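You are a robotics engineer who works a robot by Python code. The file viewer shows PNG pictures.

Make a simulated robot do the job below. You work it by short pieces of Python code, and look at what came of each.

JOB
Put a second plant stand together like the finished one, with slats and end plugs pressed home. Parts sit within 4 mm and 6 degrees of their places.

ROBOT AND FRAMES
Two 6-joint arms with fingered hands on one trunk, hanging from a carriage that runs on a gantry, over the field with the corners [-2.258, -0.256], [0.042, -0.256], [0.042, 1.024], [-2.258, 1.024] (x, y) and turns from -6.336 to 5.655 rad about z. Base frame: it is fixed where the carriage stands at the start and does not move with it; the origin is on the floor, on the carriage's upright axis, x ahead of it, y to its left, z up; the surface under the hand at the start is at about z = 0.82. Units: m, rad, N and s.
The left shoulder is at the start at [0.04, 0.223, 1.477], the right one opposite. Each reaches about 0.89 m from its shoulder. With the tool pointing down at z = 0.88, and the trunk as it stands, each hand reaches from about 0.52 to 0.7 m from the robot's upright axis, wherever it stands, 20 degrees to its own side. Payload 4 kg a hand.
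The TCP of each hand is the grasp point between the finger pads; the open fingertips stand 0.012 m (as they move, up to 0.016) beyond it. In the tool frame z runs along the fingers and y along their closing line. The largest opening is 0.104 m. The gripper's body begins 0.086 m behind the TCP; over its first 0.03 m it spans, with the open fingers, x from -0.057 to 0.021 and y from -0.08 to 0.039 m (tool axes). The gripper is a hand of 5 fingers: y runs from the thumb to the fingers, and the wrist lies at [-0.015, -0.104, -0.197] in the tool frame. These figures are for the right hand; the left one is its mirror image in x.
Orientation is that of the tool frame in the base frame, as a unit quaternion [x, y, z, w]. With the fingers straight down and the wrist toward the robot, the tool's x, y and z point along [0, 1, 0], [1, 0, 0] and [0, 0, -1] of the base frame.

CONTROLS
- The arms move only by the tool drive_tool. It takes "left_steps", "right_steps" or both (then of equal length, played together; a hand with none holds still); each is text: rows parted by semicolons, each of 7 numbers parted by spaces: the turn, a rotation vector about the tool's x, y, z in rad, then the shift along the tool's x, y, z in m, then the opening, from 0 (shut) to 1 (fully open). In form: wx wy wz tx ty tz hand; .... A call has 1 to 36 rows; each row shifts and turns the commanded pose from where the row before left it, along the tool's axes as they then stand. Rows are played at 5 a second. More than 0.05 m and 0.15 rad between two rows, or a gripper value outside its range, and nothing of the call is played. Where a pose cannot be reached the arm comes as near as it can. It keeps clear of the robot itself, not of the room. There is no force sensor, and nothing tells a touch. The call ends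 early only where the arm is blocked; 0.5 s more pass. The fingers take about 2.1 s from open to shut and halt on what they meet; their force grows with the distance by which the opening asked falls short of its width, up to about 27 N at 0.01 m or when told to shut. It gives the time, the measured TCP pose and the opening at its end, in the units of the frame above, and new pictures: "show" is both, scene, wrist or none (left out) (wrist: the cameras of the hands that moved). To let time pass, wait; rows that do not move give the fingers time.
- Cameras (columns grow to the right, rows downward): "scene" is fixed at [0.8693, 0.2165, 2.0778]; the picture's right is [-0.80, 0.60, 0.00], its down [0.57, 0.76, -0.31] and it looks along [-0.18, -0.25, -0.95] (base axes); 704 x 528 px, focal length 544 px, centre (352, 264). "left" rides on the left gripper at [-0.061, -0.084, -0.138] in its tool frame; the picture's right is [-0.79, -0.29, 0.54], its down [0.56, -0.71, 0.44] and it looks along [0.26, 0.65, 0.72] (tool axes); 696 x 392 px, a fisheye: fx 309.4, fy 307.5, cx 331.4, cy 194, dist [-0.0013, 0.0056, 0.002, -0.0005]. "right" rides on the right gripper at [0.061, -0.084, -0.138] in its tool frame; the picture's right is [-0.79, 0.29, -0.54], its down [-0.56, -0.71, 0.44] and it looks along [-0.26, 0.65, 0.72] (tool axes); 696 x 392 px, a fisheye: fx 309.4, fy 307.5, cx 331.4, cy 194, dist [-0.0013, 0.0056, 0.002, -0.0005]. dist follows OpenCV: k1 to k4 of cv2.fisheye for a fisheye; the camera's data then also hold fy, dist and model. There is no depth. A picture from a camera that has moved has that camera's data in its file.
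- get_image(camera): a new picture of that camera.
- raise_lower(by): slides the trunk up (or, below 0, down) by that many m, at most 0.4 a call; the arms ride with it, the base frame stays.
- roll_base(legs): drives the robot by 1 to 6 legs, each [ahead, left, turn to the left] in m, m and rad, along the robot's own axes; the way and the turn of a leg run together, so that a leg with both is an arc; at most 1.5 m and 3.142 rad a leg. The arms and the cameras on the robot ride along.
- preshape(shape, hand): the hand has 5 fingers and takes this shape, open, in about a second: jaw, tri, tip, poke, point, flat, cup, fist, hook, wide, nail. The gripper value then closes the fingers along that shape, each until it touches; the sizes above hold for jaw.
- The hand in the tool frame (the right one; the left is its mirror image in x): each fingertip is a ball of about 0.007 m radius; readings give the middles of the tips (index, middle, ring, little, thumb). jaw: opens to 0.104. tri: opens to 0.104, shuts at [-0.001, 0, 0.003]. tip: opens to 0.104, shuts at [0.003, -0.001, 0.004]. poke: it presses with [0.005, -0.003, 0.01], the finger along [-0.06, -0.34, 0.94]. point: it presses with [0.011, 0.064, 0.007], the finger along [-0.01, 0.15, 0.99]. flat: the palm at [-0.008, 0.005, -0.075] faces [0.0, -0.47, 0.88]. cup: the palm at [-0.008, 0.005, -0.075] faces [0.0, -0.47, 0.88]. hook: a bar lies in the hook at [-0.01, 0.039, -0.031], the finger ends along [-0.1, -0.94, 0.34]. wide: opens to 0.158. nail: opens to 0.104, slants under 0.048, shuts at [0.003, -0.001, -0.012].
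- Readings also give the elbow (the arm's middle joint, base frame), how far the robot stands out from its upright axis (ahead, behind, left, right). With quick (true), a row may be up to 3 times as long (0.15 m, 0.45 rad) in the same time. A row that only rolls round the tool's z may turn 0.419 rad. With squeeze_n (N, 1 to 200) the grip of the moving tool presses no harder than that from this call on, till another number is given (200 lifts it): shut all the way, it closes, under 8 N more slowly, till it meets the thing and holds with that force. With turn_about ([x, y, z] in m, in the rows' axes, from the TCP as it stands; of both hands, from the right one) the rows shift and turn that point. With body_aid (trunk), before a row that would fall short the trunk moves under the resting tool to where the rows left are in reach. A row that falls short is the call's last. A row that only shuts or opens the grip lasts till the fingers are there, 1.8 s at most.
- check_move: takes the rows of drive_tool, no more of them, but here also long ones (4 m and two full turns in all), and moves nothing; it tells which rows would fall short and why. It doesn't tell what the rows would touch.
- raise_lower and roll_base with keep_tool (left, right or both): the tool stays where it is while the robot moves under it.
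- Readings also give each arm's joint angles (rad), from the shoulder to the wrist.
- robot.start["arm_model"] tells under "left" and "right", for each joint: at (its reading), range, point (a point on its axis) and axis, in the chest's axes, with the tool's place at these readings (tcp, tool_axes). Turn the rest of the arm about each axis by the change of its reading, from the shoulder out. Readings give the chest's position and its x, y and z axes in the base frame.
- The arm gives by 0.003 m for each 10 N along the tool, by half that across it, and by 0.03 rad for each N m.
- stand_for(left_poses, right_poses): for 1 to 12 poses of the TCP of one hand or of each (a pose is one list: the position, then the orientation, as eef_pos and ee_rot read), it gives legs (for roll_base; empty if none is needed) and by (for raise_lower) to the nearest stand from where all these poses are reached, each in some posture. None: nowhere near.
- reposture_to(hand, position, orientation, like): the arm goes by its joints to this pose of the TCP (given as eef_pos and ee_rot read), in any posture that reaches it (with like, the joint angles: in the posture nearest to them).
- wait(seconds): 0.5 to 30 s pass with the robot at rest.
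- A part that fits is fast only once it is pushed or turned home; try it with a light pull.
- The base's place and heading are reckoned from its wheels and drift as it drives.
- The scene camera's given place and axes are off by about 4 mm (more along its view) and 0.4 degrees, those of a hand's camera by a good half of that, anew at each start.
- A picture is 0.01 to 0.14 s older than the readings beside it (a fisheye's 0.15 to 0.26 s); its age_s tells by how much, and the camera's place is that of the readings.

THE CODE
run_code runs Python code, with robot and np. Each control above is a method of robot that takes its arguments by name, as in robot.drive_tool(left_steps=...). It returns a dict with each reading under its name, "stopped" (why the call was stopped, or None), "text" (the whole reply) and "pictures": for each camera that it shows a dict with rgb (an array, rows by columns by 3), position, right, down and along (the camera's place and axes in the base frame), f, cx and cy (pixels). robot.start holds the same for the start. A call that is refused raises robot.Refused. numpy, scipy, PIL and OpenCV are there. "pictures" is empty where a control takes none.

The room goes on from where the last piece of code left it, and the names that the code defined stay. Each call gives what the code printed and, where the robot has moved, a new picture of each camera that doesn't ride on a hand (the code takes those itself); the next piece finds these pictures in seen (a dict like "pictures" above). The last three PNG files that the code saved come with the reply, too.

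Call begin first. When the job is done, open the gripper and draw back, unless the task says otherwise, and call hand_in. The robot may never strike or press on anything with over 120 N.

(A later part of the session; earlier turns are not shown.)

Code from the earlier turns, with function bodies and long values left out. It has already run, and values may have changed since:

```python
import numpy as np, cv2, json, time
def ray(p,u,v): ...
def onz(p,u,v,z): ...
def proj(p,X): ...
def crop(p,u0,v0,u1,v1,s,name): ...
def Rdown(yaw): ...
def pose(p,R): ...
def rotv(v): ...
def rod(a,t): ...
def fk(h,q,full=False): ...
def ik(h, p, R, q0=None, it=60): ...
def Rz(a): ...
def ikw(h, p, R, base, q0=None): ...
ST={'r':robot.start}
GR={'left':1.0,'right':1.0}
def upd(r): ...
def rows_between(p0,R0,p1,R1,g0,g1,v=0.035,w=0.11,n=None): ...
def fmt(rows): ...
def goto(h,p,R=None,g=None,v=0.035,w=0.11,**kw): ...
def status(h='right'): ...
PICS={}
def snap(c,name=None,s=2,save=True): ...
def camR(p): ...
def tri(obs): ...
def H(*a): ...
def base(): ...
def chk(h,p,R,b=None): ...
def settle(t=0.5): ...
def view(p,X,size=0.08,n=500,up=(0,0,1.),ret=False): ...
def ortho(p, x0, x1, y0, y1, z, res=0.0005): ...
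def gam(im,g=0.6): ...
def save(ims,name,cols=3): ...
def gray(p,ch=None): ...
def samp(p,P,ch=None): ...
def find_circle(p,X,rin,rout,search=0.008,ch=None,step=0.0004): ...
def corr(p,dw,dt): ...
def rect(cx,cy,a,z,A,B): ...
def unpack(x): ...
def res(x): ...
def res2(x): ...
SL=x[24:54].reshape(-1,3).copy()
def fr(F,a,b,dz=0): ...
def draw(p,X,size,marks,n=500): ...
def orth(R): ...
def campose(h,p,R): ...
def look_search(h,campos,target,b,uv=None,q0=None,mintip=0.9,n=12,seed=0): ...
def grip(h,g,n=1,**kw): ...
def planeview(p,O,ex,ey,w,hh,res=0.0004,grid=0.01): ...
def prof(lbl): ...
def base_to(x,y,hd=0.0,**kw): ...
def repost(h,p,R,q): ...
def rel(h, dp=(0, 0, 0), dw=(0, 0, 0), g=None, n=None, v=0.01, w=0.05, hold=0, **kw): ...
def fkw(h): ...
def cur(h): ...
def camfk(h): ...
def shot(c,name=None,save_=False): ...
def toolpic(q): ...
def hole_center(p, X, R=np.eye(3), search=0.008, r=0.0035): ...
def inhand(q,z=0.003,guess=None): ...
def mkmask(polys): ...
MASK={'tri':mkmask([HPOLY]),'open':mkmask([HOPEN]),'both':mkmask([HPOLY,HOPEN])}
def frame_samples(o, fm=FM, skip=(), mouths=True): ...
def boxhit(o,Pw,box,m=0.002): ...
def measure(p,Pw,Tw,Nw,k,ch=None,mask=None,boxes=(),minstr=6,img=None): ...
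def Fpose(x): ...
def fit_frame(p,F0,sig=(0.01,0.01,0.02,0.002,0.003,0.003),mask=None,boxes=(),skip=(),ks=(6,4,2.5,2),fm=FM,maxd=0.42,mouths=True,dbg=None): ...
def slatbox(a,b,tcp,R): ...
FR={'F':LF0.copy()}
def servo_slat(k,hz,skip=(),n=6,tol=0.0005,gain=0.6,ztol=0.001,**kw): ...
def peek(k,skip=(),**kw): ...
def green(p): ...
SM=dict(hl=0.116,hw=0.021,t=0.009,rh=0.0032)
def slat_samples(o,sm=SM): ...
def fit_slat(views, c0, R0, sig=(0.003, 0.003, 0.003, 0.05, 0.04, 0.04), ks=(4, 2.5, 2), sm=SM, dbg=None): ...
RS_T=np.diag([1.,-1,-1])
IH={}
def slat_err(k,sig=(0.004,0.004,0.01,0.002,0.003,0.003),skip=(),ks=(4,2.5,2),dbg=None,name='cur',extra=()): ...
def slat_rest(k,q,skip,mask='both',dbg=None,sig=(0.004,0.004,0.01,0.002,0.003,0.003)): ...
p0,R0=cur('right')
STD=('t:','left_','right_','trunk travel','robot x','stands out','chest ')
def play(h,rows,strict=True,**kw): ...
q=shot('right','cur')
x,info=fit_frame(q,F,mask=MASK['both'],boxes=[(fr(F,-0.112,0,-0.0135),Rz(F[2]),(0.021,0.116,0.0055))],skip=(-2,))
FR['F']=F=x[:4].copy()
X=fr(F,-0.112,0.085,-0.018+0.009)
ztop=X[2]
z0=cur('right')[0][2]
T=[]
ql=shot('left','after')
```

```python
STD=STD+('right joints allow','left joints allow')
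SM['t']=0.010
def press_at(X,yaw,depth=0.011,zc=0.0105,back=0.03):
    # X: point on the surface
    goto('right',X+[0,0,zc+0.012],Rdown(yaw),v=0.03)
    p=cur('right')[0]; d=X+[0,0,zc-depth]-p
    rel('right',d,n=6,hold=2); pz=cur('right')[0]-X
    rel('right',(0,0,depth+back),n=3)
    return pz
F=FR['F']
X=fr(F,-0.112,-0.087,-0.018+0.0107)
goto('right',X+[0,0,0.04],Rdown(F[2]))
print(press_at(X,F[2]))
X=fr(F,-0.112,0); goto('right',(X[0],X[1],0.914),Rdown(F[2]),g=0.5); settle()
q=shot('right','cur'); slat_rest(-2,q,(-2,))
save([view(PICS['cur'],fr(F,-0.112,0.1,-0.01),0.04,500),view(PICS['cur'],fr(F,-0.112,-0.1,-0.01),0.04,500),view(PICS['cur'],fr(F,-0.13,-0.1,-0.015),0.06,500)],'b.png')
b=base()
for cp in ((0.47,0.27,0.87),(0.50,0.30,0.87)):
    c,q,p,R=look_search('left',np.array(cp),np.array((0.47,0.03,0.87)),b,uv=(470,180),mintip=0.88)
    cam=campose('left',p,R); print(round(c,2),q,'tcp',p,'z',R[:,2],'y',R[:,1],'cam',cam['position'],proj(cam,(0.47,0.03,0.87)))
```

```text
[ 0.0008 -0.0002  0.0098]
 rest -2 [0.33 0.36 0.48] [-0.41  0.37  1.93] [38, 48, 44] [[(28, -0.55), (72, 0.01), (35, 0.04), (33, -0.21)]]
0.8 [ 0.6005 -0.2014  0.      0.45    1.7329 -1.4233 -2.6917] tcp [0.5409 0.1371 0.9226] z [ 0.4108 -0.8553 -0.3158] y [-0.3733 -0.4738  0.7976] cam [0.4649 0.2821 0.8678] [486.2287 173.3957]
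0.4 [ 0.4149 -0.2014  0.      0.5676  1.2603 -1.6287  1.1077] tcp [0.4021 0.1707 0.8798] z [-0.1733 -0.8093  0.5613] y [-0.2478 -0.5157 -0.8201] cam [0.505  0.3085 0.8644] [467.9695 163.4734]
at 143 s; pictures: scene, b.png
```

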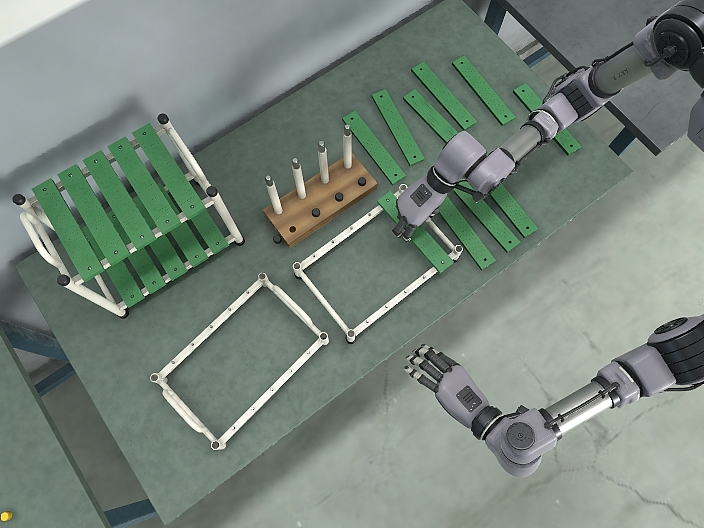

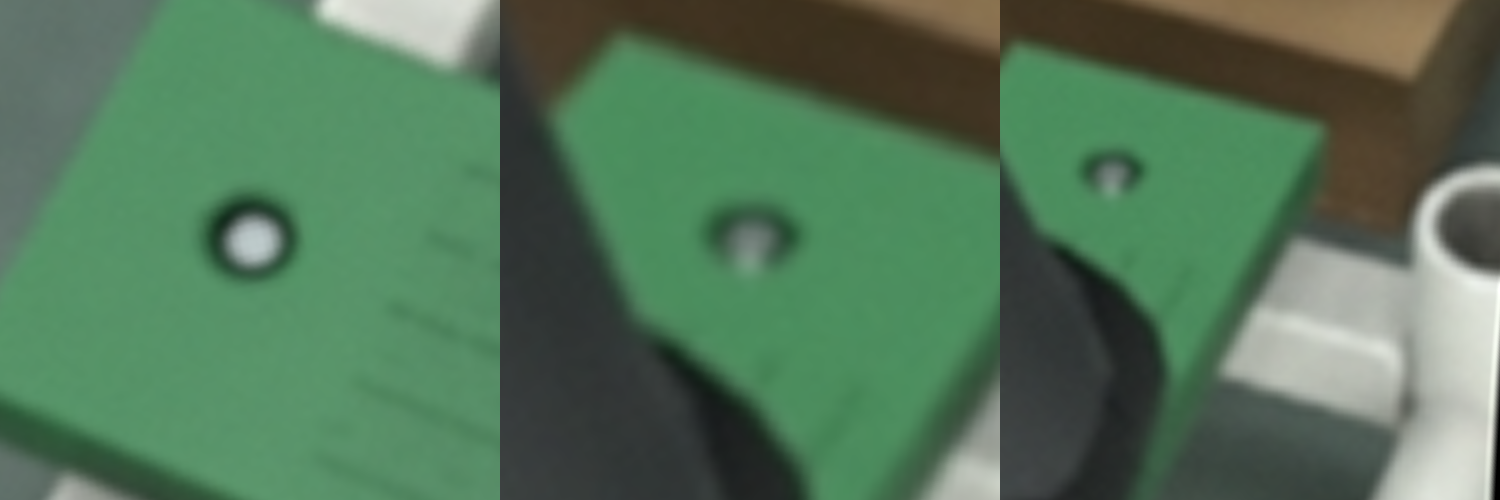

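```python
def check(h,p,R):
    p0,R0=cur(h); t=robot.check_move(**{h+'_steps':fmt(rows_between(p0,R0,np.array(p,float),R,GR[h],GR[h],0.035,0.11))})['text'].split('\n')[0]; return t
b=base()
c,q,p,R=look_search('left',np.array((0.47,0.27,0.87)),np.array((0.47,0.03,0.87)),b,uv=(470,180),mintip=0.88)
t=check('left',p,R); print(t)
if 'every row' in t:
    goto('left',p,R); settle(); ql=shot('left','low',True); status('left'); print(ql['position'])
    save([view(ql,fr(F,-0.112,0.1,-0.015),0.08,700),view(ql,fr(F,-0.06,0.1,-0.015),0.08,700)],'b.png')
```

```text
every row is in reach
t 145.5 left [0.5408 0.1383 0.923 ] z [ 0.4124 -0.8538 -0.3177] y [-0.3706 -0.4758  0.7977] open 0.1035 q [0.565, -0.202, 0.0, 0.522, 1.721, -1.417, -2.653] base [0.0381, 0.2729, 0.008] chest [0.0391, 0.274, 1.3968]
[0.4642 0.2832 0.8685]
at 146 s; pictures: scene, low.png, b.png
```

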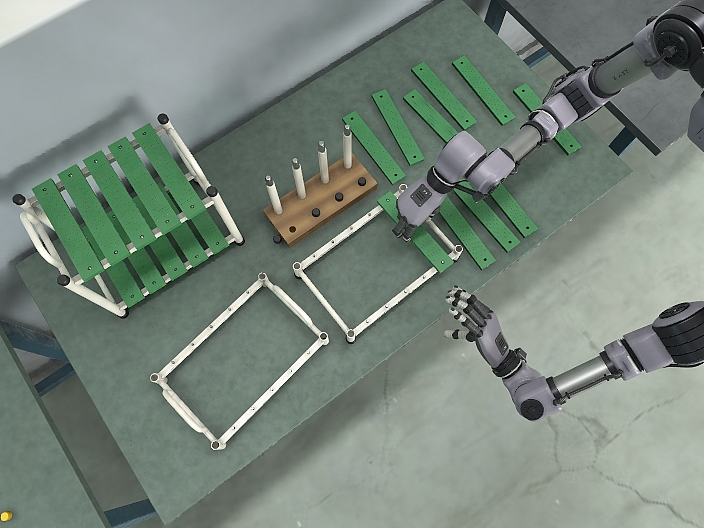

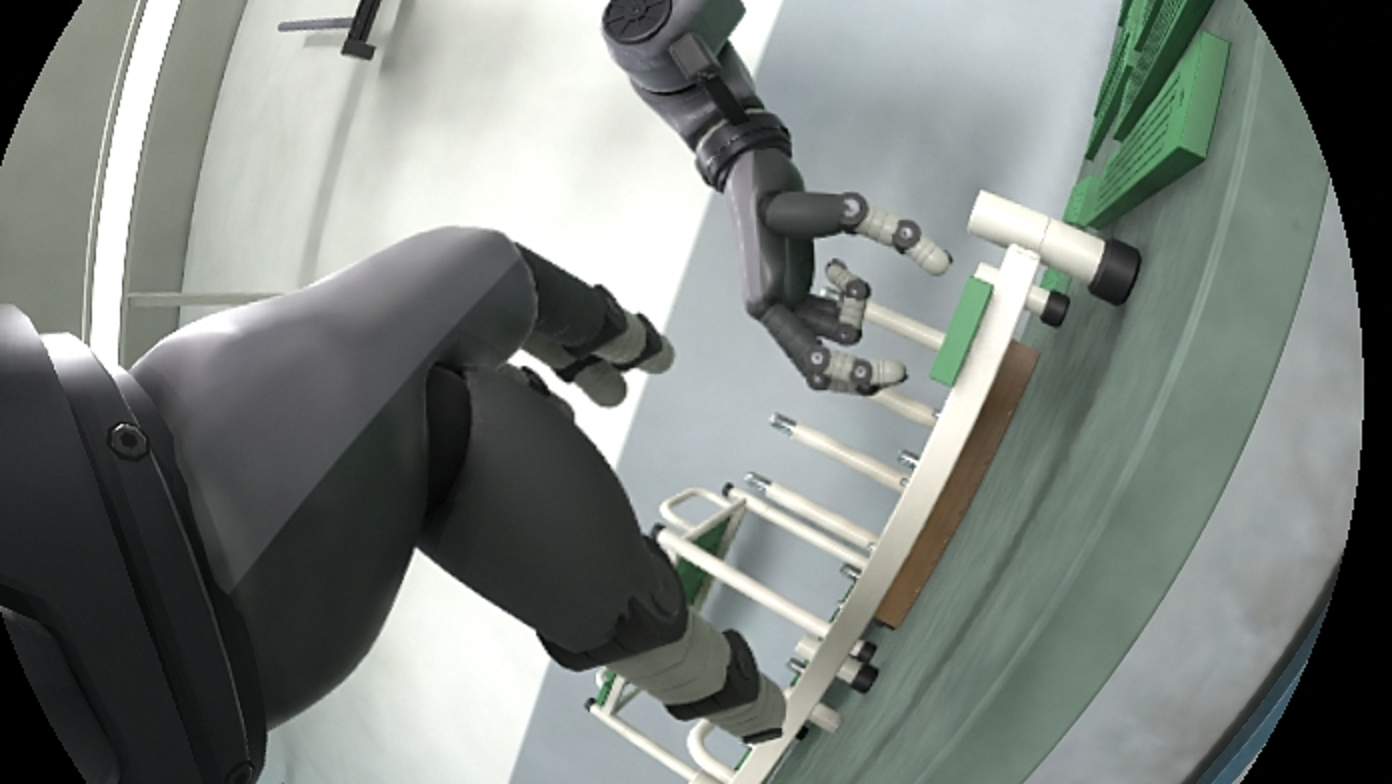

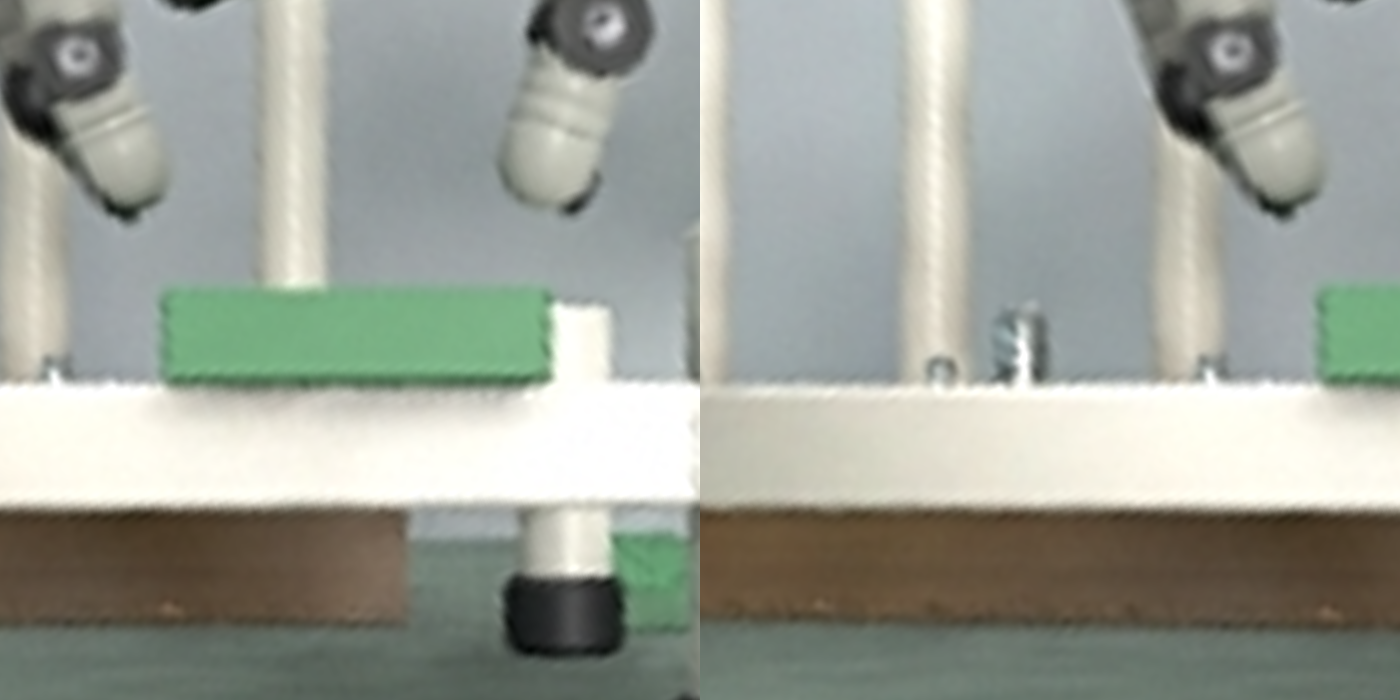

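```python
X=fr(F,-0.112,0); goto('right',(X[0]+0.001,X[1],0.8845),Rdown(F[2]),v=0.01); settle()
T=[]
def sv(): T.append(view(shot('left'),fr(F,-0.125,0.1,-0.025),0.11,450))
sv(); grip('right',0.0,squeeze_n=3); settle(1.0); print(ST['r']['right_opening'],cur('right')[0]); sv()
for i in range(2):
    rel('right',(0,0,0.002)); settle(); print(ST['r']['right_opening'],cur('right')[0]); sv()
rel('right',(0,0,-0.004)); grip('right',0.5); rel('right',(0,0,0.04)); settle(); sv()
save(T,'b.png')
```

```text
0.0368 [ 0.4715 -0.0724  0.8849]
0.0367 [ 0.4712 -0.0729  0.8856]
0.0361 [ 0.4718 -0.0726  0.8877]
at 155 s; pictures: scene, b.png
```

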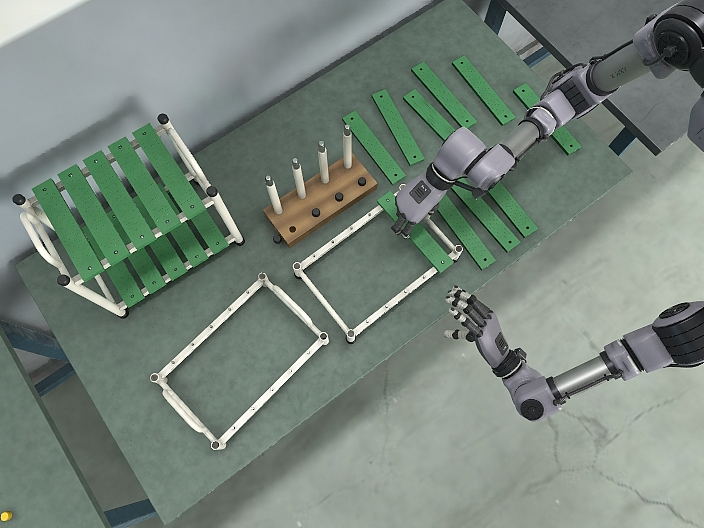

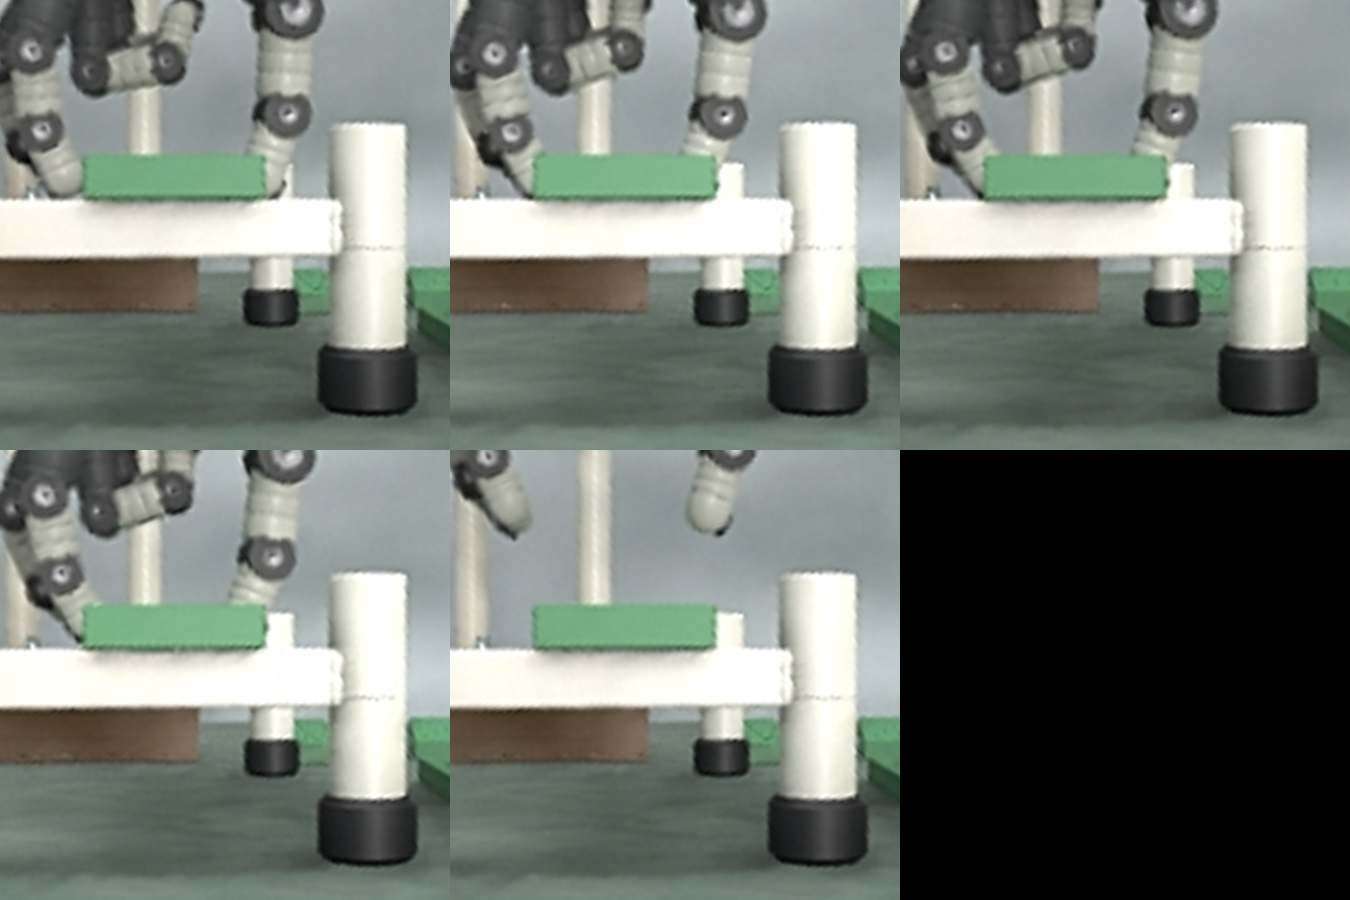

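```python
ZT=0.8208
def look_slat(i,dbg=None):
    q=shot('right','pk'); s=SL[i]; c0=np.array([s[0],s[1],ZT+0.010]); R0=Rz(s[2]+np.pi/2)
    a,_,sc=hole_center(q,c0+R0@[0.1,0,0],search=0.012); d=a-(c0+R0@[0.1,0,0])
    c,R,info,sd=fit_slat([(q,MASK['both'],(),1.0)],c0+d,R0,sig=(0.003,0.003,0.001,0.005,0.005,0.03),ks=(5,3,2),dbg=dbg)
    yaw=np.arctan2(R[1,0],R[0,0])-np.pi/2
    print(' slat',i,'at',c,'yaw',round(yaw,4),'vs',c-c0,round(yaw-s[2],4),info)
    return c,yaw
def pick_slat(i,by=0.275,bx=None,op=0.55,off=0.0015,tilt=0.0):
    s=SL[i]
    if cur('right')[0][2]<0.945: rel('right',(0,0,0.95-cur('right')[0][2]),v=0.03)
    base_to(s[0]-0.53 if bx is None else bx,by); settle()
    goto('right',(s[0],s[1],0.95),Rdown(s[2]),g=op); goto('right',(s[0],s[1],0.885),Rdown(s[2])); settle()
    c,yaw=look_slat(i)
    R=Rdown(yaw); R=R@rod(np.array([1.,0,0]),tilt); P_=c+off*Rdown(yaw)[:,1]
    goto('right',(P_[0],P_[1],0.848),R,v=0.02); settle()
    goto('right',(P_[0],P_[1],0.8335),R,v=0.005); settle()
    dz=0.8328-cur('right')[0][2]
    if abs(dz)>0.0005: rel('right',(0,0,dz)); settle()
    print(' at',cur('right')[0]-[P_[0],P_[1],0])
    grip('right',0.0,squeeze_n=15); settle()
    rel('right',(0,0,0.02),v=0.007); rel('right',(0,0,0.10),v=0.03); settle()
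    q=shot('right','held'); a,b,inf=inhand(q,z=0.0025)
    print(' held',np.round(a*1000,1),np.round(b*1000,1),'open',ST['r']['right_opening'],'score',round(inf[2]),round(inf[3]))
    return inf[2]>40 and inf[3]>40 and ST['r']['right_opening']>0.03
ok=pick_slat(7); print(ok); save([PICS['pk']['rgb'],PICS['held']['rgb']],'a.png')
```

```text
slat 7 at [ 0.2165 -0.024   0.8298] yaw -0.0592 vs [-0.0017 -0.0023 -0.001 ] 0.0028 [[(16, -0.19), (71, 0.02), (37, -0.05), (9, -0.41)]]
goto off by [-0.0018 -0.0023 -0.0011] 0.0037363217864419024
 at [-0.0018 -0.0023  0.8324]
 held [102.1  -2.7   2.5] [-97.9  -1.4   2.5] open 0.0346 score 112 95
True
at 170 s; pictures: scene, a.png
```

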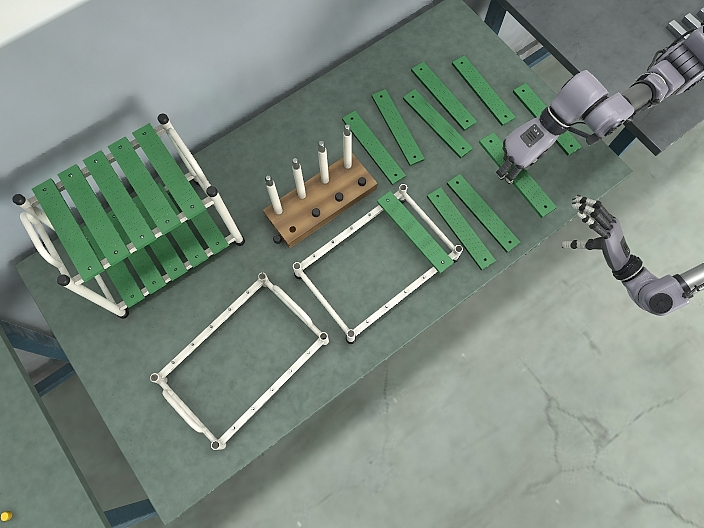

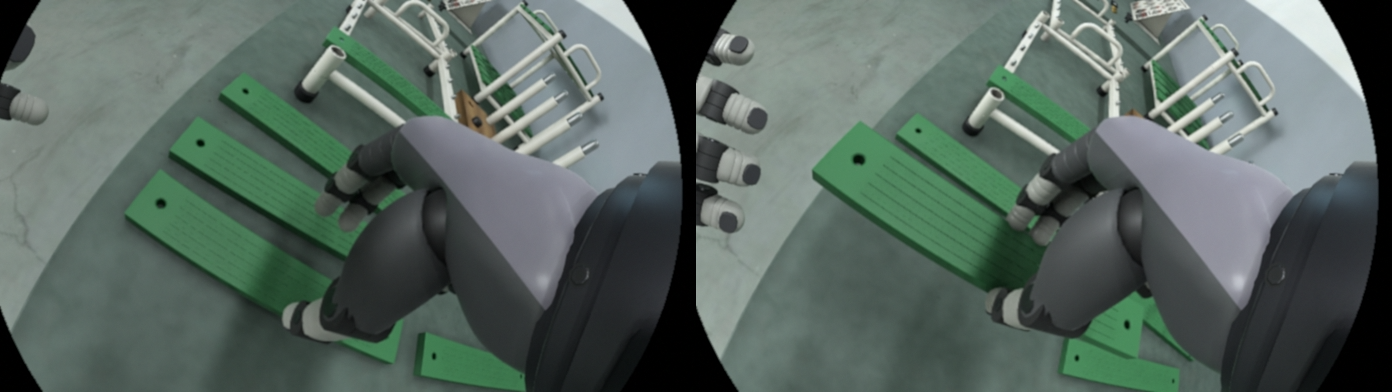

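```python
def slat_err(k,sig=(0.004,0.004,0.01,0.002,0.003,0.003),skip=(),ks=(4,2.5,2),dbg=None,name='cur',extra=()):
    q=shot('right',name); t=toolpic(q); a,b,inf=inhand(q,z=0.0025); yaw=np.arctan2((a-b)[1],(a-b)[0])
    cs,Rs,si,sd=fit_slat([(t,MASK['tri'],(),1.0)],(a+b)/2,Rz(yaw)@RS_T,sig=(0.003,0.003,0.003,0.03,0.04,0.04))
    a=cs+Rs@[0.1,0,0]; b=cs+Rs@[-0.1,0,0]; IH['roll']=Rs[2,1]
    bx=slatbox(a,b,q['tcp'],q['R'])
    F=FR['F']; boxes=[bx]+[(fr(F,j*0.056,0,-0.018+0.005),Rz(F[2]),(0.021,0.116,0.005)) for j in skip]+list(extra)
    x,info=fit_frame(q,F,sig=sig,mask=MASK['tri'],boxes=boxes,skip=skip,ks=ks,dbg=dbg)
    c,R=Fpose(x); A=q['tcp']+q['R']@(a-0.010*Rs[:,2]); B=q['tcp']+q['R']@(b-0.010*Rs[:,2])
    ea=(A-c)@R-[k*0.056,0.1,-0.018]; eb=(B-c)@R-[k*0.056,-0.1,-0.018]
    return ea,eb,x,info,(a,b,inf),q
def hover_slat(k,skip,by=0.275):
    base_to(0.04,by); settle(); F=FR['F']
    X=fr(F,k*0.056,0); goto('right',(X[0],X[1],max(cur('right')[0][2],F[3]+0.05)),Rdown(F[2])); goto('right',(X[0],X[1],F[3]+0.03),Rdown(F[2]),v=0.02); settle()
    ea,eb,x,info,ih,q=slat_err(k,sig=(0.01,0.01,0.02,0.002,0.003,0.003),skip=skip,ks=(8,5,3,2)); print(' frame shift',x[:4]-F,info['n'],info['mad']); FR['F']=x[:4].copy()
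    servo_slat(k,0.018,skip=skip,n=2)
    return servo_slat(k,0.0118,skip=skip,n=9,tol=0.0007,dbg='a.png')
def sideview(k,name='b.png'):
    ql=shot('left','cl'); F=FR['F']
    save([view(ql,fr(F,k*0.056,0.1,-0.01),0.09,500),view(PICS['cur'],fr(F,k*0.056,0.1,-0.008),0.04,500),view(PICS['cur'],fr(F,k*0.056,-0.1,-0.008),0.06,500)],name)
ok=hover_slat(-1,(-2,)); print(ok); sideview(-1)
```

```text
frame shift [ 0.001  -0.0002  0.0008  0.0021] [32, 40, 33] 0.14
 ea [-0.71  4.8  29.22] eb [-3.45  4.85 32.84] n [32, 39, 33] mad 0.15 hand [103.   -0.4   4.3] [-96.9  -3.    1.4]
 ea [-1.74 -0.69 17.47] eb [-0.92 -0.69 18.4 ] n [32, 38, 33] mad 0.17 hand [102.9  -1.3   4.2] [-97.1  -2.1   1.5]
 ea [-1.71 -0.65 17.41] eb [-0.97 -0.65 18.61] n [32, 40, 33] mad 0.18 hand [102.9  -1.2   4.3] [-97.1  -2.1   1.4]
 ea [-1.67 -0.4  12.69] eb [ 1.64 -0.38 13.07] n [32, 38, 33] mad 0.15 hand [102.5  -2.5   4.1] [-97.5  -0.8   1.7]
 ea [ 0.92  0.1  12.  ] eb [-1.45  0.11 12.71] n [31, 38, 33] mad 0.14 hand [102.8  -1.5   4.2] [-97.2  -1.9   1.6]
 ea [ 0.06  0.17 11.69] eb [-0.57  0.17 12.25] n [32, 39, 33] mad 0.14 hand [102.9  -1.4   4.3] [-97.1  -1.9   1.6]
True
at 181 s; pictures: scene, a.png, b.png
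```

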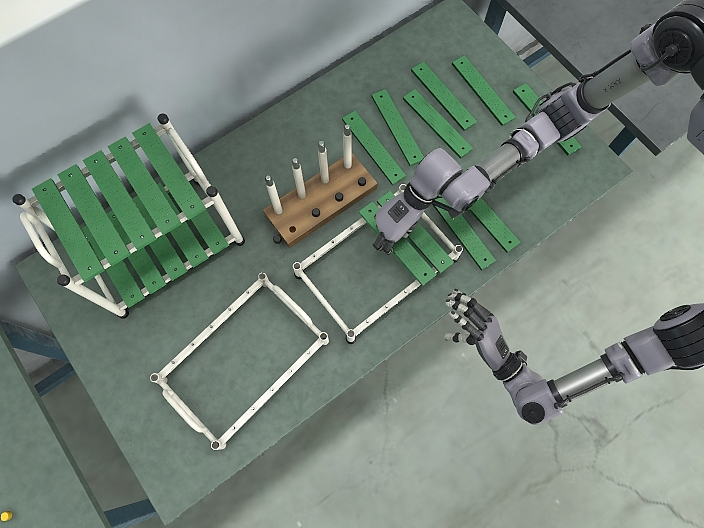

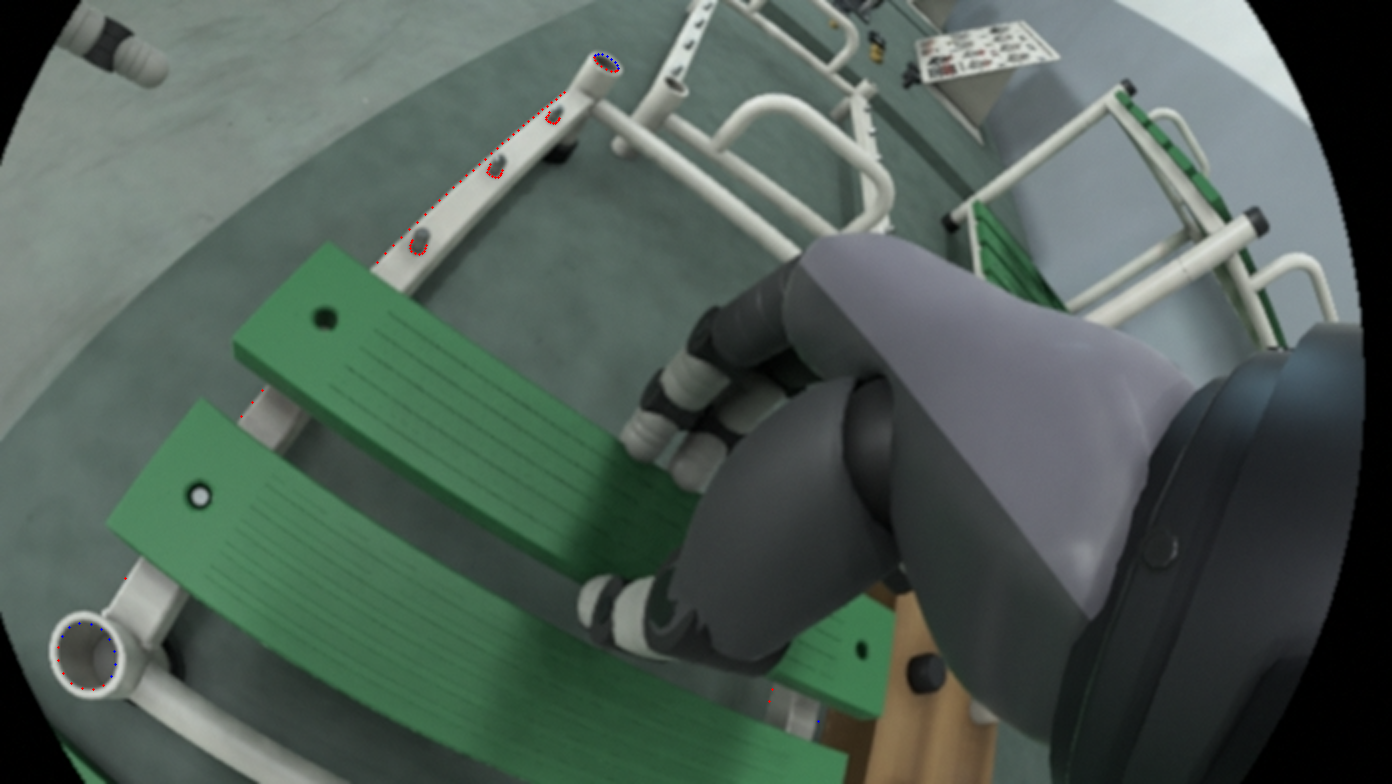

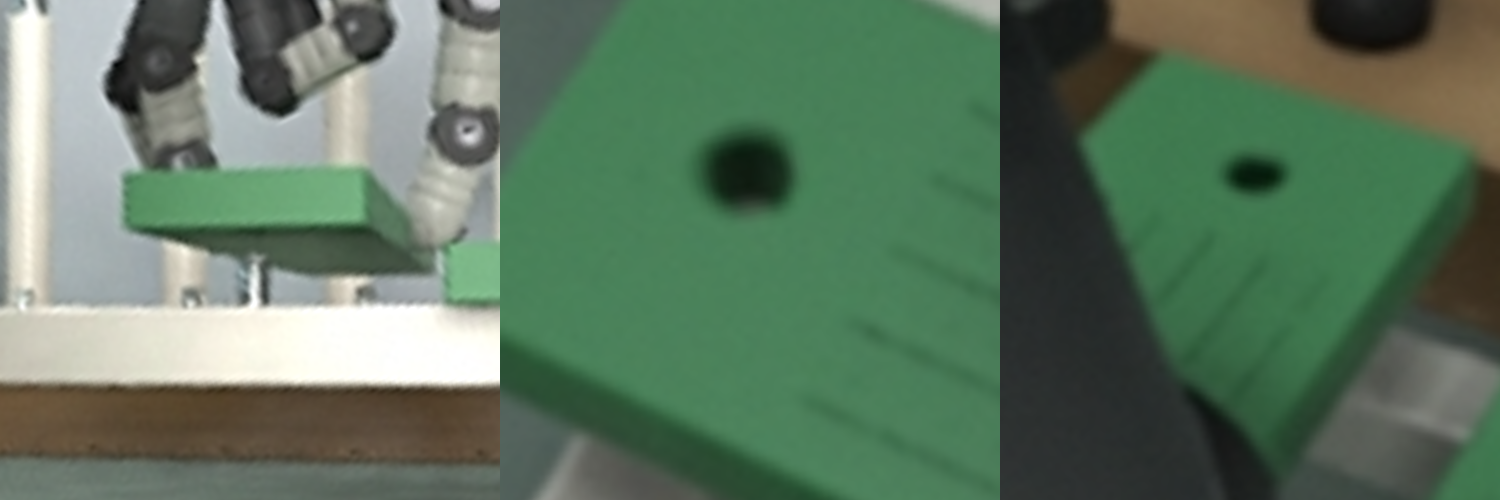

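```python
for t_ in (0.009,0.0095,0.010):
  for hw in (0.021,):
    sm=dict(SM,t=t_,hw=hw)
    for n in ('g0','g1','g2','h1','held','cur'):
        q=PICS[n]; t=toolpic(q); a,b,_=inhand(q,z=0.0025); yaw=np.arctan2((a-b)[1],(a-b)[0])
        c,R,info,sd=fit_slat([(t,MASK['tri'],(),1.0)],(a+b)/2,Rz(yaw)@RS_T,sm=sm,sig=(0.003,0.003,0.003,0.03,0.04,0.04))
        A=c+R[:,0]*0.1; B=c-R[:,0]*0.1
        print(t_,hw,n,np.round(A*1000,2),np.round(B*1000,2),'world dz',round((q['R']@(A-B))[2]*1000,2),'roll',round(R[2,1],4),info)
```

```text
0.009 0.021 g0 [100.16   0.67   1.66] [-99.84  -0.1    2.63] world dz 0.12 roll 0.0086 [[(32, 0.14), (63, 0.1), (38, -0.13), (37, 0.08)]]
0.009 0.021 g1 [99.95 -1.14  1.53] [-100.05   -1.71    2.32] world dz -0.06 roll 0.0069 [[(32, -0.04), (64, 0.09), (39, -0.15), (37, 0.16)]]
0.009 0.021 g2 [99.91 -1.21  2.61] [-100.09   -1.8     1.92] world dz -1.55 roll -0.0057 [[(32, 0.09), (34, 0.02), (37, -0.1), (38, 0.19)]]
0.009 0.021 h1 [99.98 -0.96  2.41] [-100.02   -1.94    2.02] world dz -0.83 roll -0.0003 [[(32, 0.03), (65, 0.08), (37, -0.11), (38, 0.28)]]
0.009 0.021 held [102.35  -1.99   3.4 ] [-97.64  -1.54   1.8 ] world dz -1.69 roll -0.007 [[(32, 0.02), (57, 0.06), (37, -0.04), (27, 0.17)]]
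0.009 0.021 cur [102.59  -1.82   3.61] [-97.4   -1.91   1.78] world dz 0.36 roll -0.0023 [[(32, -0.11), (65, 0.1), (37, -0.15), (38, 0.25)]]
0.0095 0.021 g0 [100.33   0.95   2.1 ] [-99.66  -0.12   2.54] world dz -0.41 roll 0.0121 [[(32, 0.12), (63, 0.1), (38, -0.04), (38, -0.14)]]
0.0095 0.021 g1 [100.08  -0.92   1.88] [-99.92  -1.71   2.25] world dz -0.49 roll 0.0094 [[(32, -0.03), (65, 0.07), (39, -0.07), (37, -0.1)]]
0.0095 0.021 g2 [100.07  -0.93   3.05] [-99.92  -1.8    1.76] world dz -2.14 roll 0.0019 [[(32, 0.07), (34, 0.04), (37, -0.08), (38, 0.02)]]
0.0095 0.021 h1 [100.11  -0.74   2.76] [-99.88  -1.93   1.94] world dz -1.26 roll 0.0022 [[(32, 0.08), (65, 0.06), (37, -0.05), (38, 0.08)]]
0.0095 0.021 held [102.55  -1.7    3.89] [-97.44  -1.59   1.65] world dz -2.34 roll -0.003 [[(32, 0.03), (57, 0.06), (37, -0.03), (27, -0.01)]]
0.0095 0.021 cur [102.73  -1.61   3.94] [-97.26  -1.91   1.69] world dz -0.06 roll -0.0 [[(32, -0.08), (65, 0.09), (37, -0.09), (39, 0.03)]]
0.01 0.021 g0 [100.5    1.22   2.52] [-99.49  -0.14   2.44] world dz -0.94 roll 0.0155 [[(32, 0.06), (63, 0.11), (38, 0.02), (38, -0.33)]]
0.01 0.021 g1 [100.22  -0.7    2.24] [-99.78  -1.71   2.17] world dz -0.92 roll 0.0123 [[(32, 0.01), (65, 0.07), (39, -0.02), (38, -0.33)]]
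0.01 0.021 g2 [100.24  -0.65   3.48] [-99.75  -1.81   1.62] world dz -2.72 roll 0.009 [[(32, 0.09), (35, 0.06), (37, -0.06), (38, -0.13)]]
0.01 0.021 h1 [100.25  -0.51   3.13] [-99.74  -1.93   1.86] world dz -1.72 roll 0.005 [[(32, 0.11), (65, 0.05), (37, -0.01), (38, -0.14)]]
0.01 0.021 held [102.76  -1.41   4.41] [-97.22  -1.64   1.49] world dz -3.01 roll 0.0015 [[(32, 0.09), (57, 0.08), (37, -0.0), (28, -0.23)]]
0.01 0.021 cur [102.86  -1.4    4.29] [-97.12  -1.93   1.6 ] world dz -0.49 roll 0.0025 [[(32, -0.05), (64, 0.08), (38, -0.03), (39, -0.21)]]
at 181 s; pictures: none, as the robot has not moved
```

```python
SM['t']=0.009
def lower_slat(k,skip,target=0.0048):
    for i in range(6):
        ea,eb,ih=peek(k,skip)
        z=(ea[2]+eb[2])/2
        if z<target+0.0006 : break
        if abs(ea[2]-eb[2])>0.0035: print('tilted!'); return False
        d=np.array([0,0,-min(0.0025,z-target)])
        if z>0.0095:
            e=(ea+eb)/2; d[:2]=-(Rz(FR['F'][2])@e)[:2]*0.4
        rel('right',d); settle()
    return max(ea[2],eb[2])<0.007
ok=lower_slat(-1,(-2,)); print(ok); sideview(-1)
```

```text
peek ea [-0.5  -0.1  12.51] eb [-0.59 -0.1  12.12] n [32, 39, 33] hand [102.5  -1.9   3.5] [-97.5  -1.9   1.8] tcp [ 0.5281 -0.072   0.8987] open 0.0348
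 peek ea [ 0.34 -0.74 10.06] eb [ 0.15 -0.74  9.97] n [32, 36, 33] hand [102.6  -1.8   3.7] [-97.4  -1.9   1.8] tcp [ 0.5287 -0.0729  0.8962] open 0.0348
 peek ea [ 0.5  -0.12  7.7 ] eb [ 0.16 -0.12  8.23] n [32, 35, 33] hand [102.6  -1.8   3.7] [-97.4  -2.    1.5] tcp [ 0.5289 -0.073   0.8939] open 0.0348
 peek ea [0.62 0.18 6.25] eb [-0.3   0.18  6.71] n [32, 36, 33] hand [102.7  -1.6   3.8] [-97.3  -2.3   1.4] tcp [ 0.5289 -0.0723  0.8924] open 0.0348
 peek ea [0.87 0.14 4.57] eb [0.11 0.14 4.68] n [31, 37, 33] hand [102.8  -1.6   3.5] [-97.2  -2.3   1.7] tcp [ 0.5293 -0.0721  0.8906] open 0.0348
True
at 185 s; pictures: scene, b.png
```

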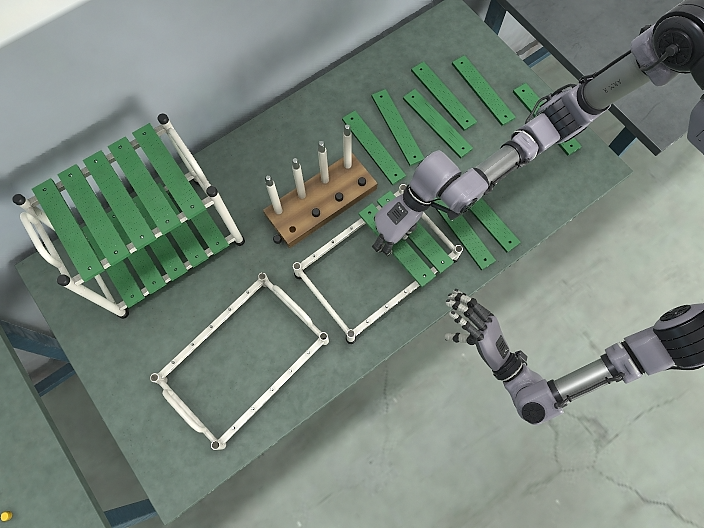

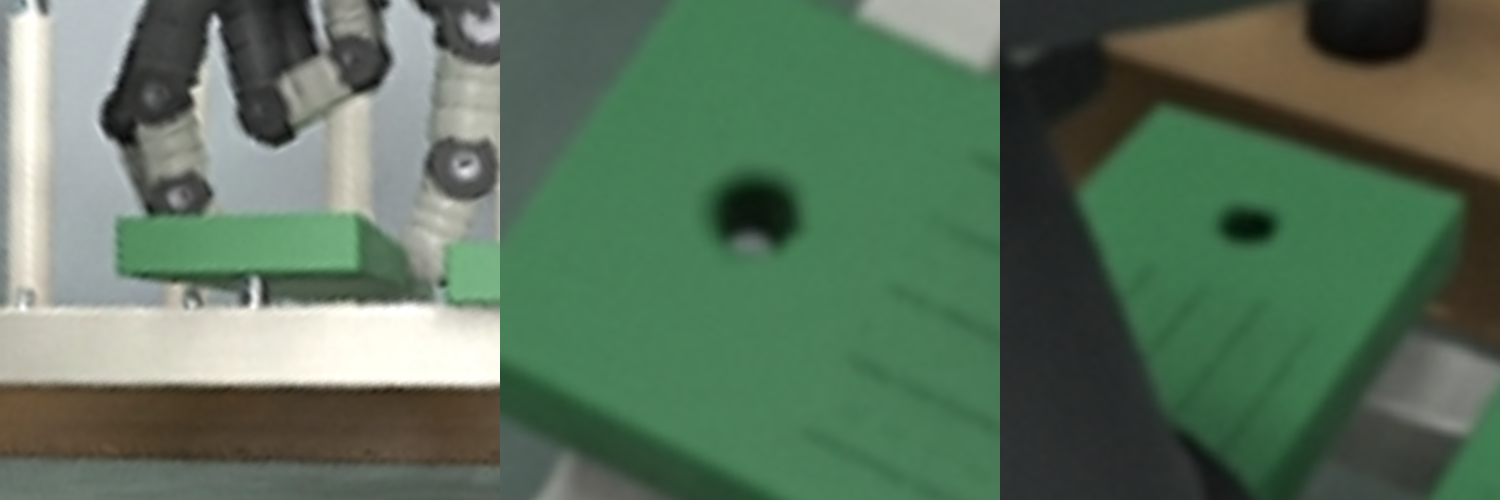

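```python
def press_slat(k,depth=0.012):
    F=FR['F']; grip('right',0.0,squeeze_n=15); out=[]
    for b in (0.087,-0.087):
        X=fr(F,k*0.056,b,-0.018+0.0102)
        goto('right',X+[0,0,0.035],Rdown(F[2])); out.append(np.round(press_at(X,F[2],depth=depth,back=0.025)*1000,1))
    print(' pressed',out)
T=[]
def sv(k): T.append(view(shot('left'),fr(FR['F'],k*0.056-0.02,0.1,-0.015),0.12,700)[200:500])
sv(-1); grip('right',0.43); settle(); sv(-1)
rel('right',(0,0,0.03),v=0.008); settle(); sv(-1)
press_slat(-1); settle(); sv(-1)
save(T,'b.png',2)
```

```text
goto off by [ 0.0014 -0.0002  0.0029] 0.0016890784688808798
 pressed [array([ 3. , -1.1, 10.1]), array([1.3, 0.3, 8.8])]
at 201 s; pictures: scene, b.png
```

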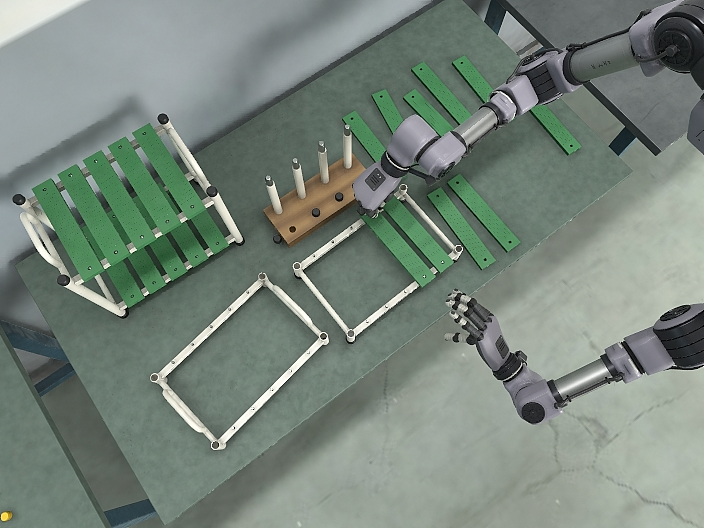

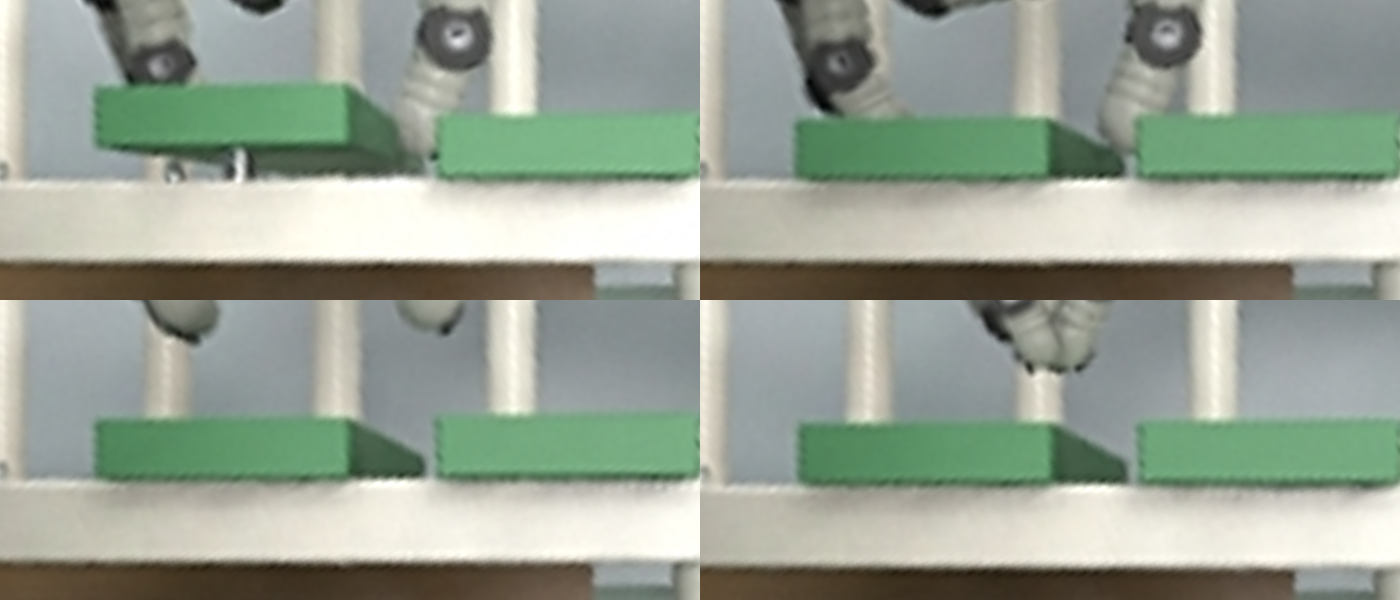

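```python
F=FR['F']; X=fr(F,-0.056,0); goto('right',(X[0],X[1],0.955),Rdown(F[2]))
ok=pick_slat(8); assert ok
ok=hover_slat(0,(-2,-1)); print(ok)
if ok: ok=lower_slat(0,(-2,-1)); print(ok)
sideview(0)
```

```text
goto off by [-0.0006 -0.0019  0.0042] 0.005224741537285102
 slat 8 at [ 0.2839 -0.0211  0.8308] yaw -0.0005 vs [-0.0002 -0.0014  0.    ] 0.0019 [[(16, -0.06), (70, 0.03), (31, -0.04), (9, -0.08)]]
 at [-0.0019 -0.0003  0.8324]
 held [99.6 -1.4  1.1] [-100.4   -1.4    1.1] open 0.0361 score 103 85
 frame shift [ 0.0021  0.001   0.0005 -0.0014] [16, 27, 13] 0.12
 ea [-4.99 -0.8  39.67] eb [-4.68 -0.79 37.42] n [16, 24, 13] mad 0.12 hand [100.1  -0.9   0.4] [-99.9  -1.2   2.9]
 ea [-0.03  0.44 19.01] eb [ 0.41  0.44 18.68] n [16, 24, 22] mad 0.1 hand [100.3  -0.8   0.7] [-99.7  -1.2   2.9]
 ea [-0.06  0.41 19.05] eb [ 0.41  0.41 18.64] n [16, 24, 22] mad 0.1 hand [100.2  -0.8   0.7] [-99.8  -1.2   2.9]
 ea [ 0.07  0.5  12.37] eb [ 0.39  0.5  12.34] n [16, 27, 22] mad 0.12 hand [100.3  -0.7   0.8] [-99.7  -1.2   2.9]
True
 peek ea [-0.06  0.42 12.53] eb [ 0.36  0.42 12.28] n [16, 25, 22] hand [100.2  -0.8   0.7] [-99.8  -1.2   2.9] tcp [ 0.5856 -0.0663  0.8973] open 0.036
 peek ea [ 0.83 -0.19 10.5 ] eb [ 1.2  -0.19 10.27] n [16, 25, 22] hand [100.3  -0.8   0.8] [-99.7  -1.2   2.7] tcp [ 0.586  -0.0667  0.8944] open 0.036
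 peek ea [ 0.76 -0.17  9.5 ] eb [ 0.97 -0.17  9.59] n [16, 25, 22] hand [100.3  -1.    0.4] [-99.7  -1.5   2.2] tcp [ 0.5864 -0.0672  0.8939] open 0.036
 peek ea [ 1.09 -0.28  9.35] eb [ 1.18 -0.28  9.59] n [16, 25, 22] hand [100.4  -0.8   0. ] [-99.6  -1.5   1.8] tcp [ 0.5868 -0.0673  0.8936] open 0.0361
 peek ea [ 1.28 -0.34  9.46] eb [ 1.16 -0.35  9.49] n [16, 25, 22] hand [100.8  -0.8  -0.4] [-99.2  -2.2   1.5] tcp [ 0.587  -0.0671  0.8928] open 0.0362
 peek ea [ 1.25 -0.33  9.48] eb [ 1.11 -0.33  9.47] n [16, 25, 22] hand [100.7  -0.9  -0.7] [-99.3  -2.1   1.1] tcp [ 0.587  -0.0667  0.8922] open 0.0365
False
at 229 s; pictures: scene, a.png, b.png
```

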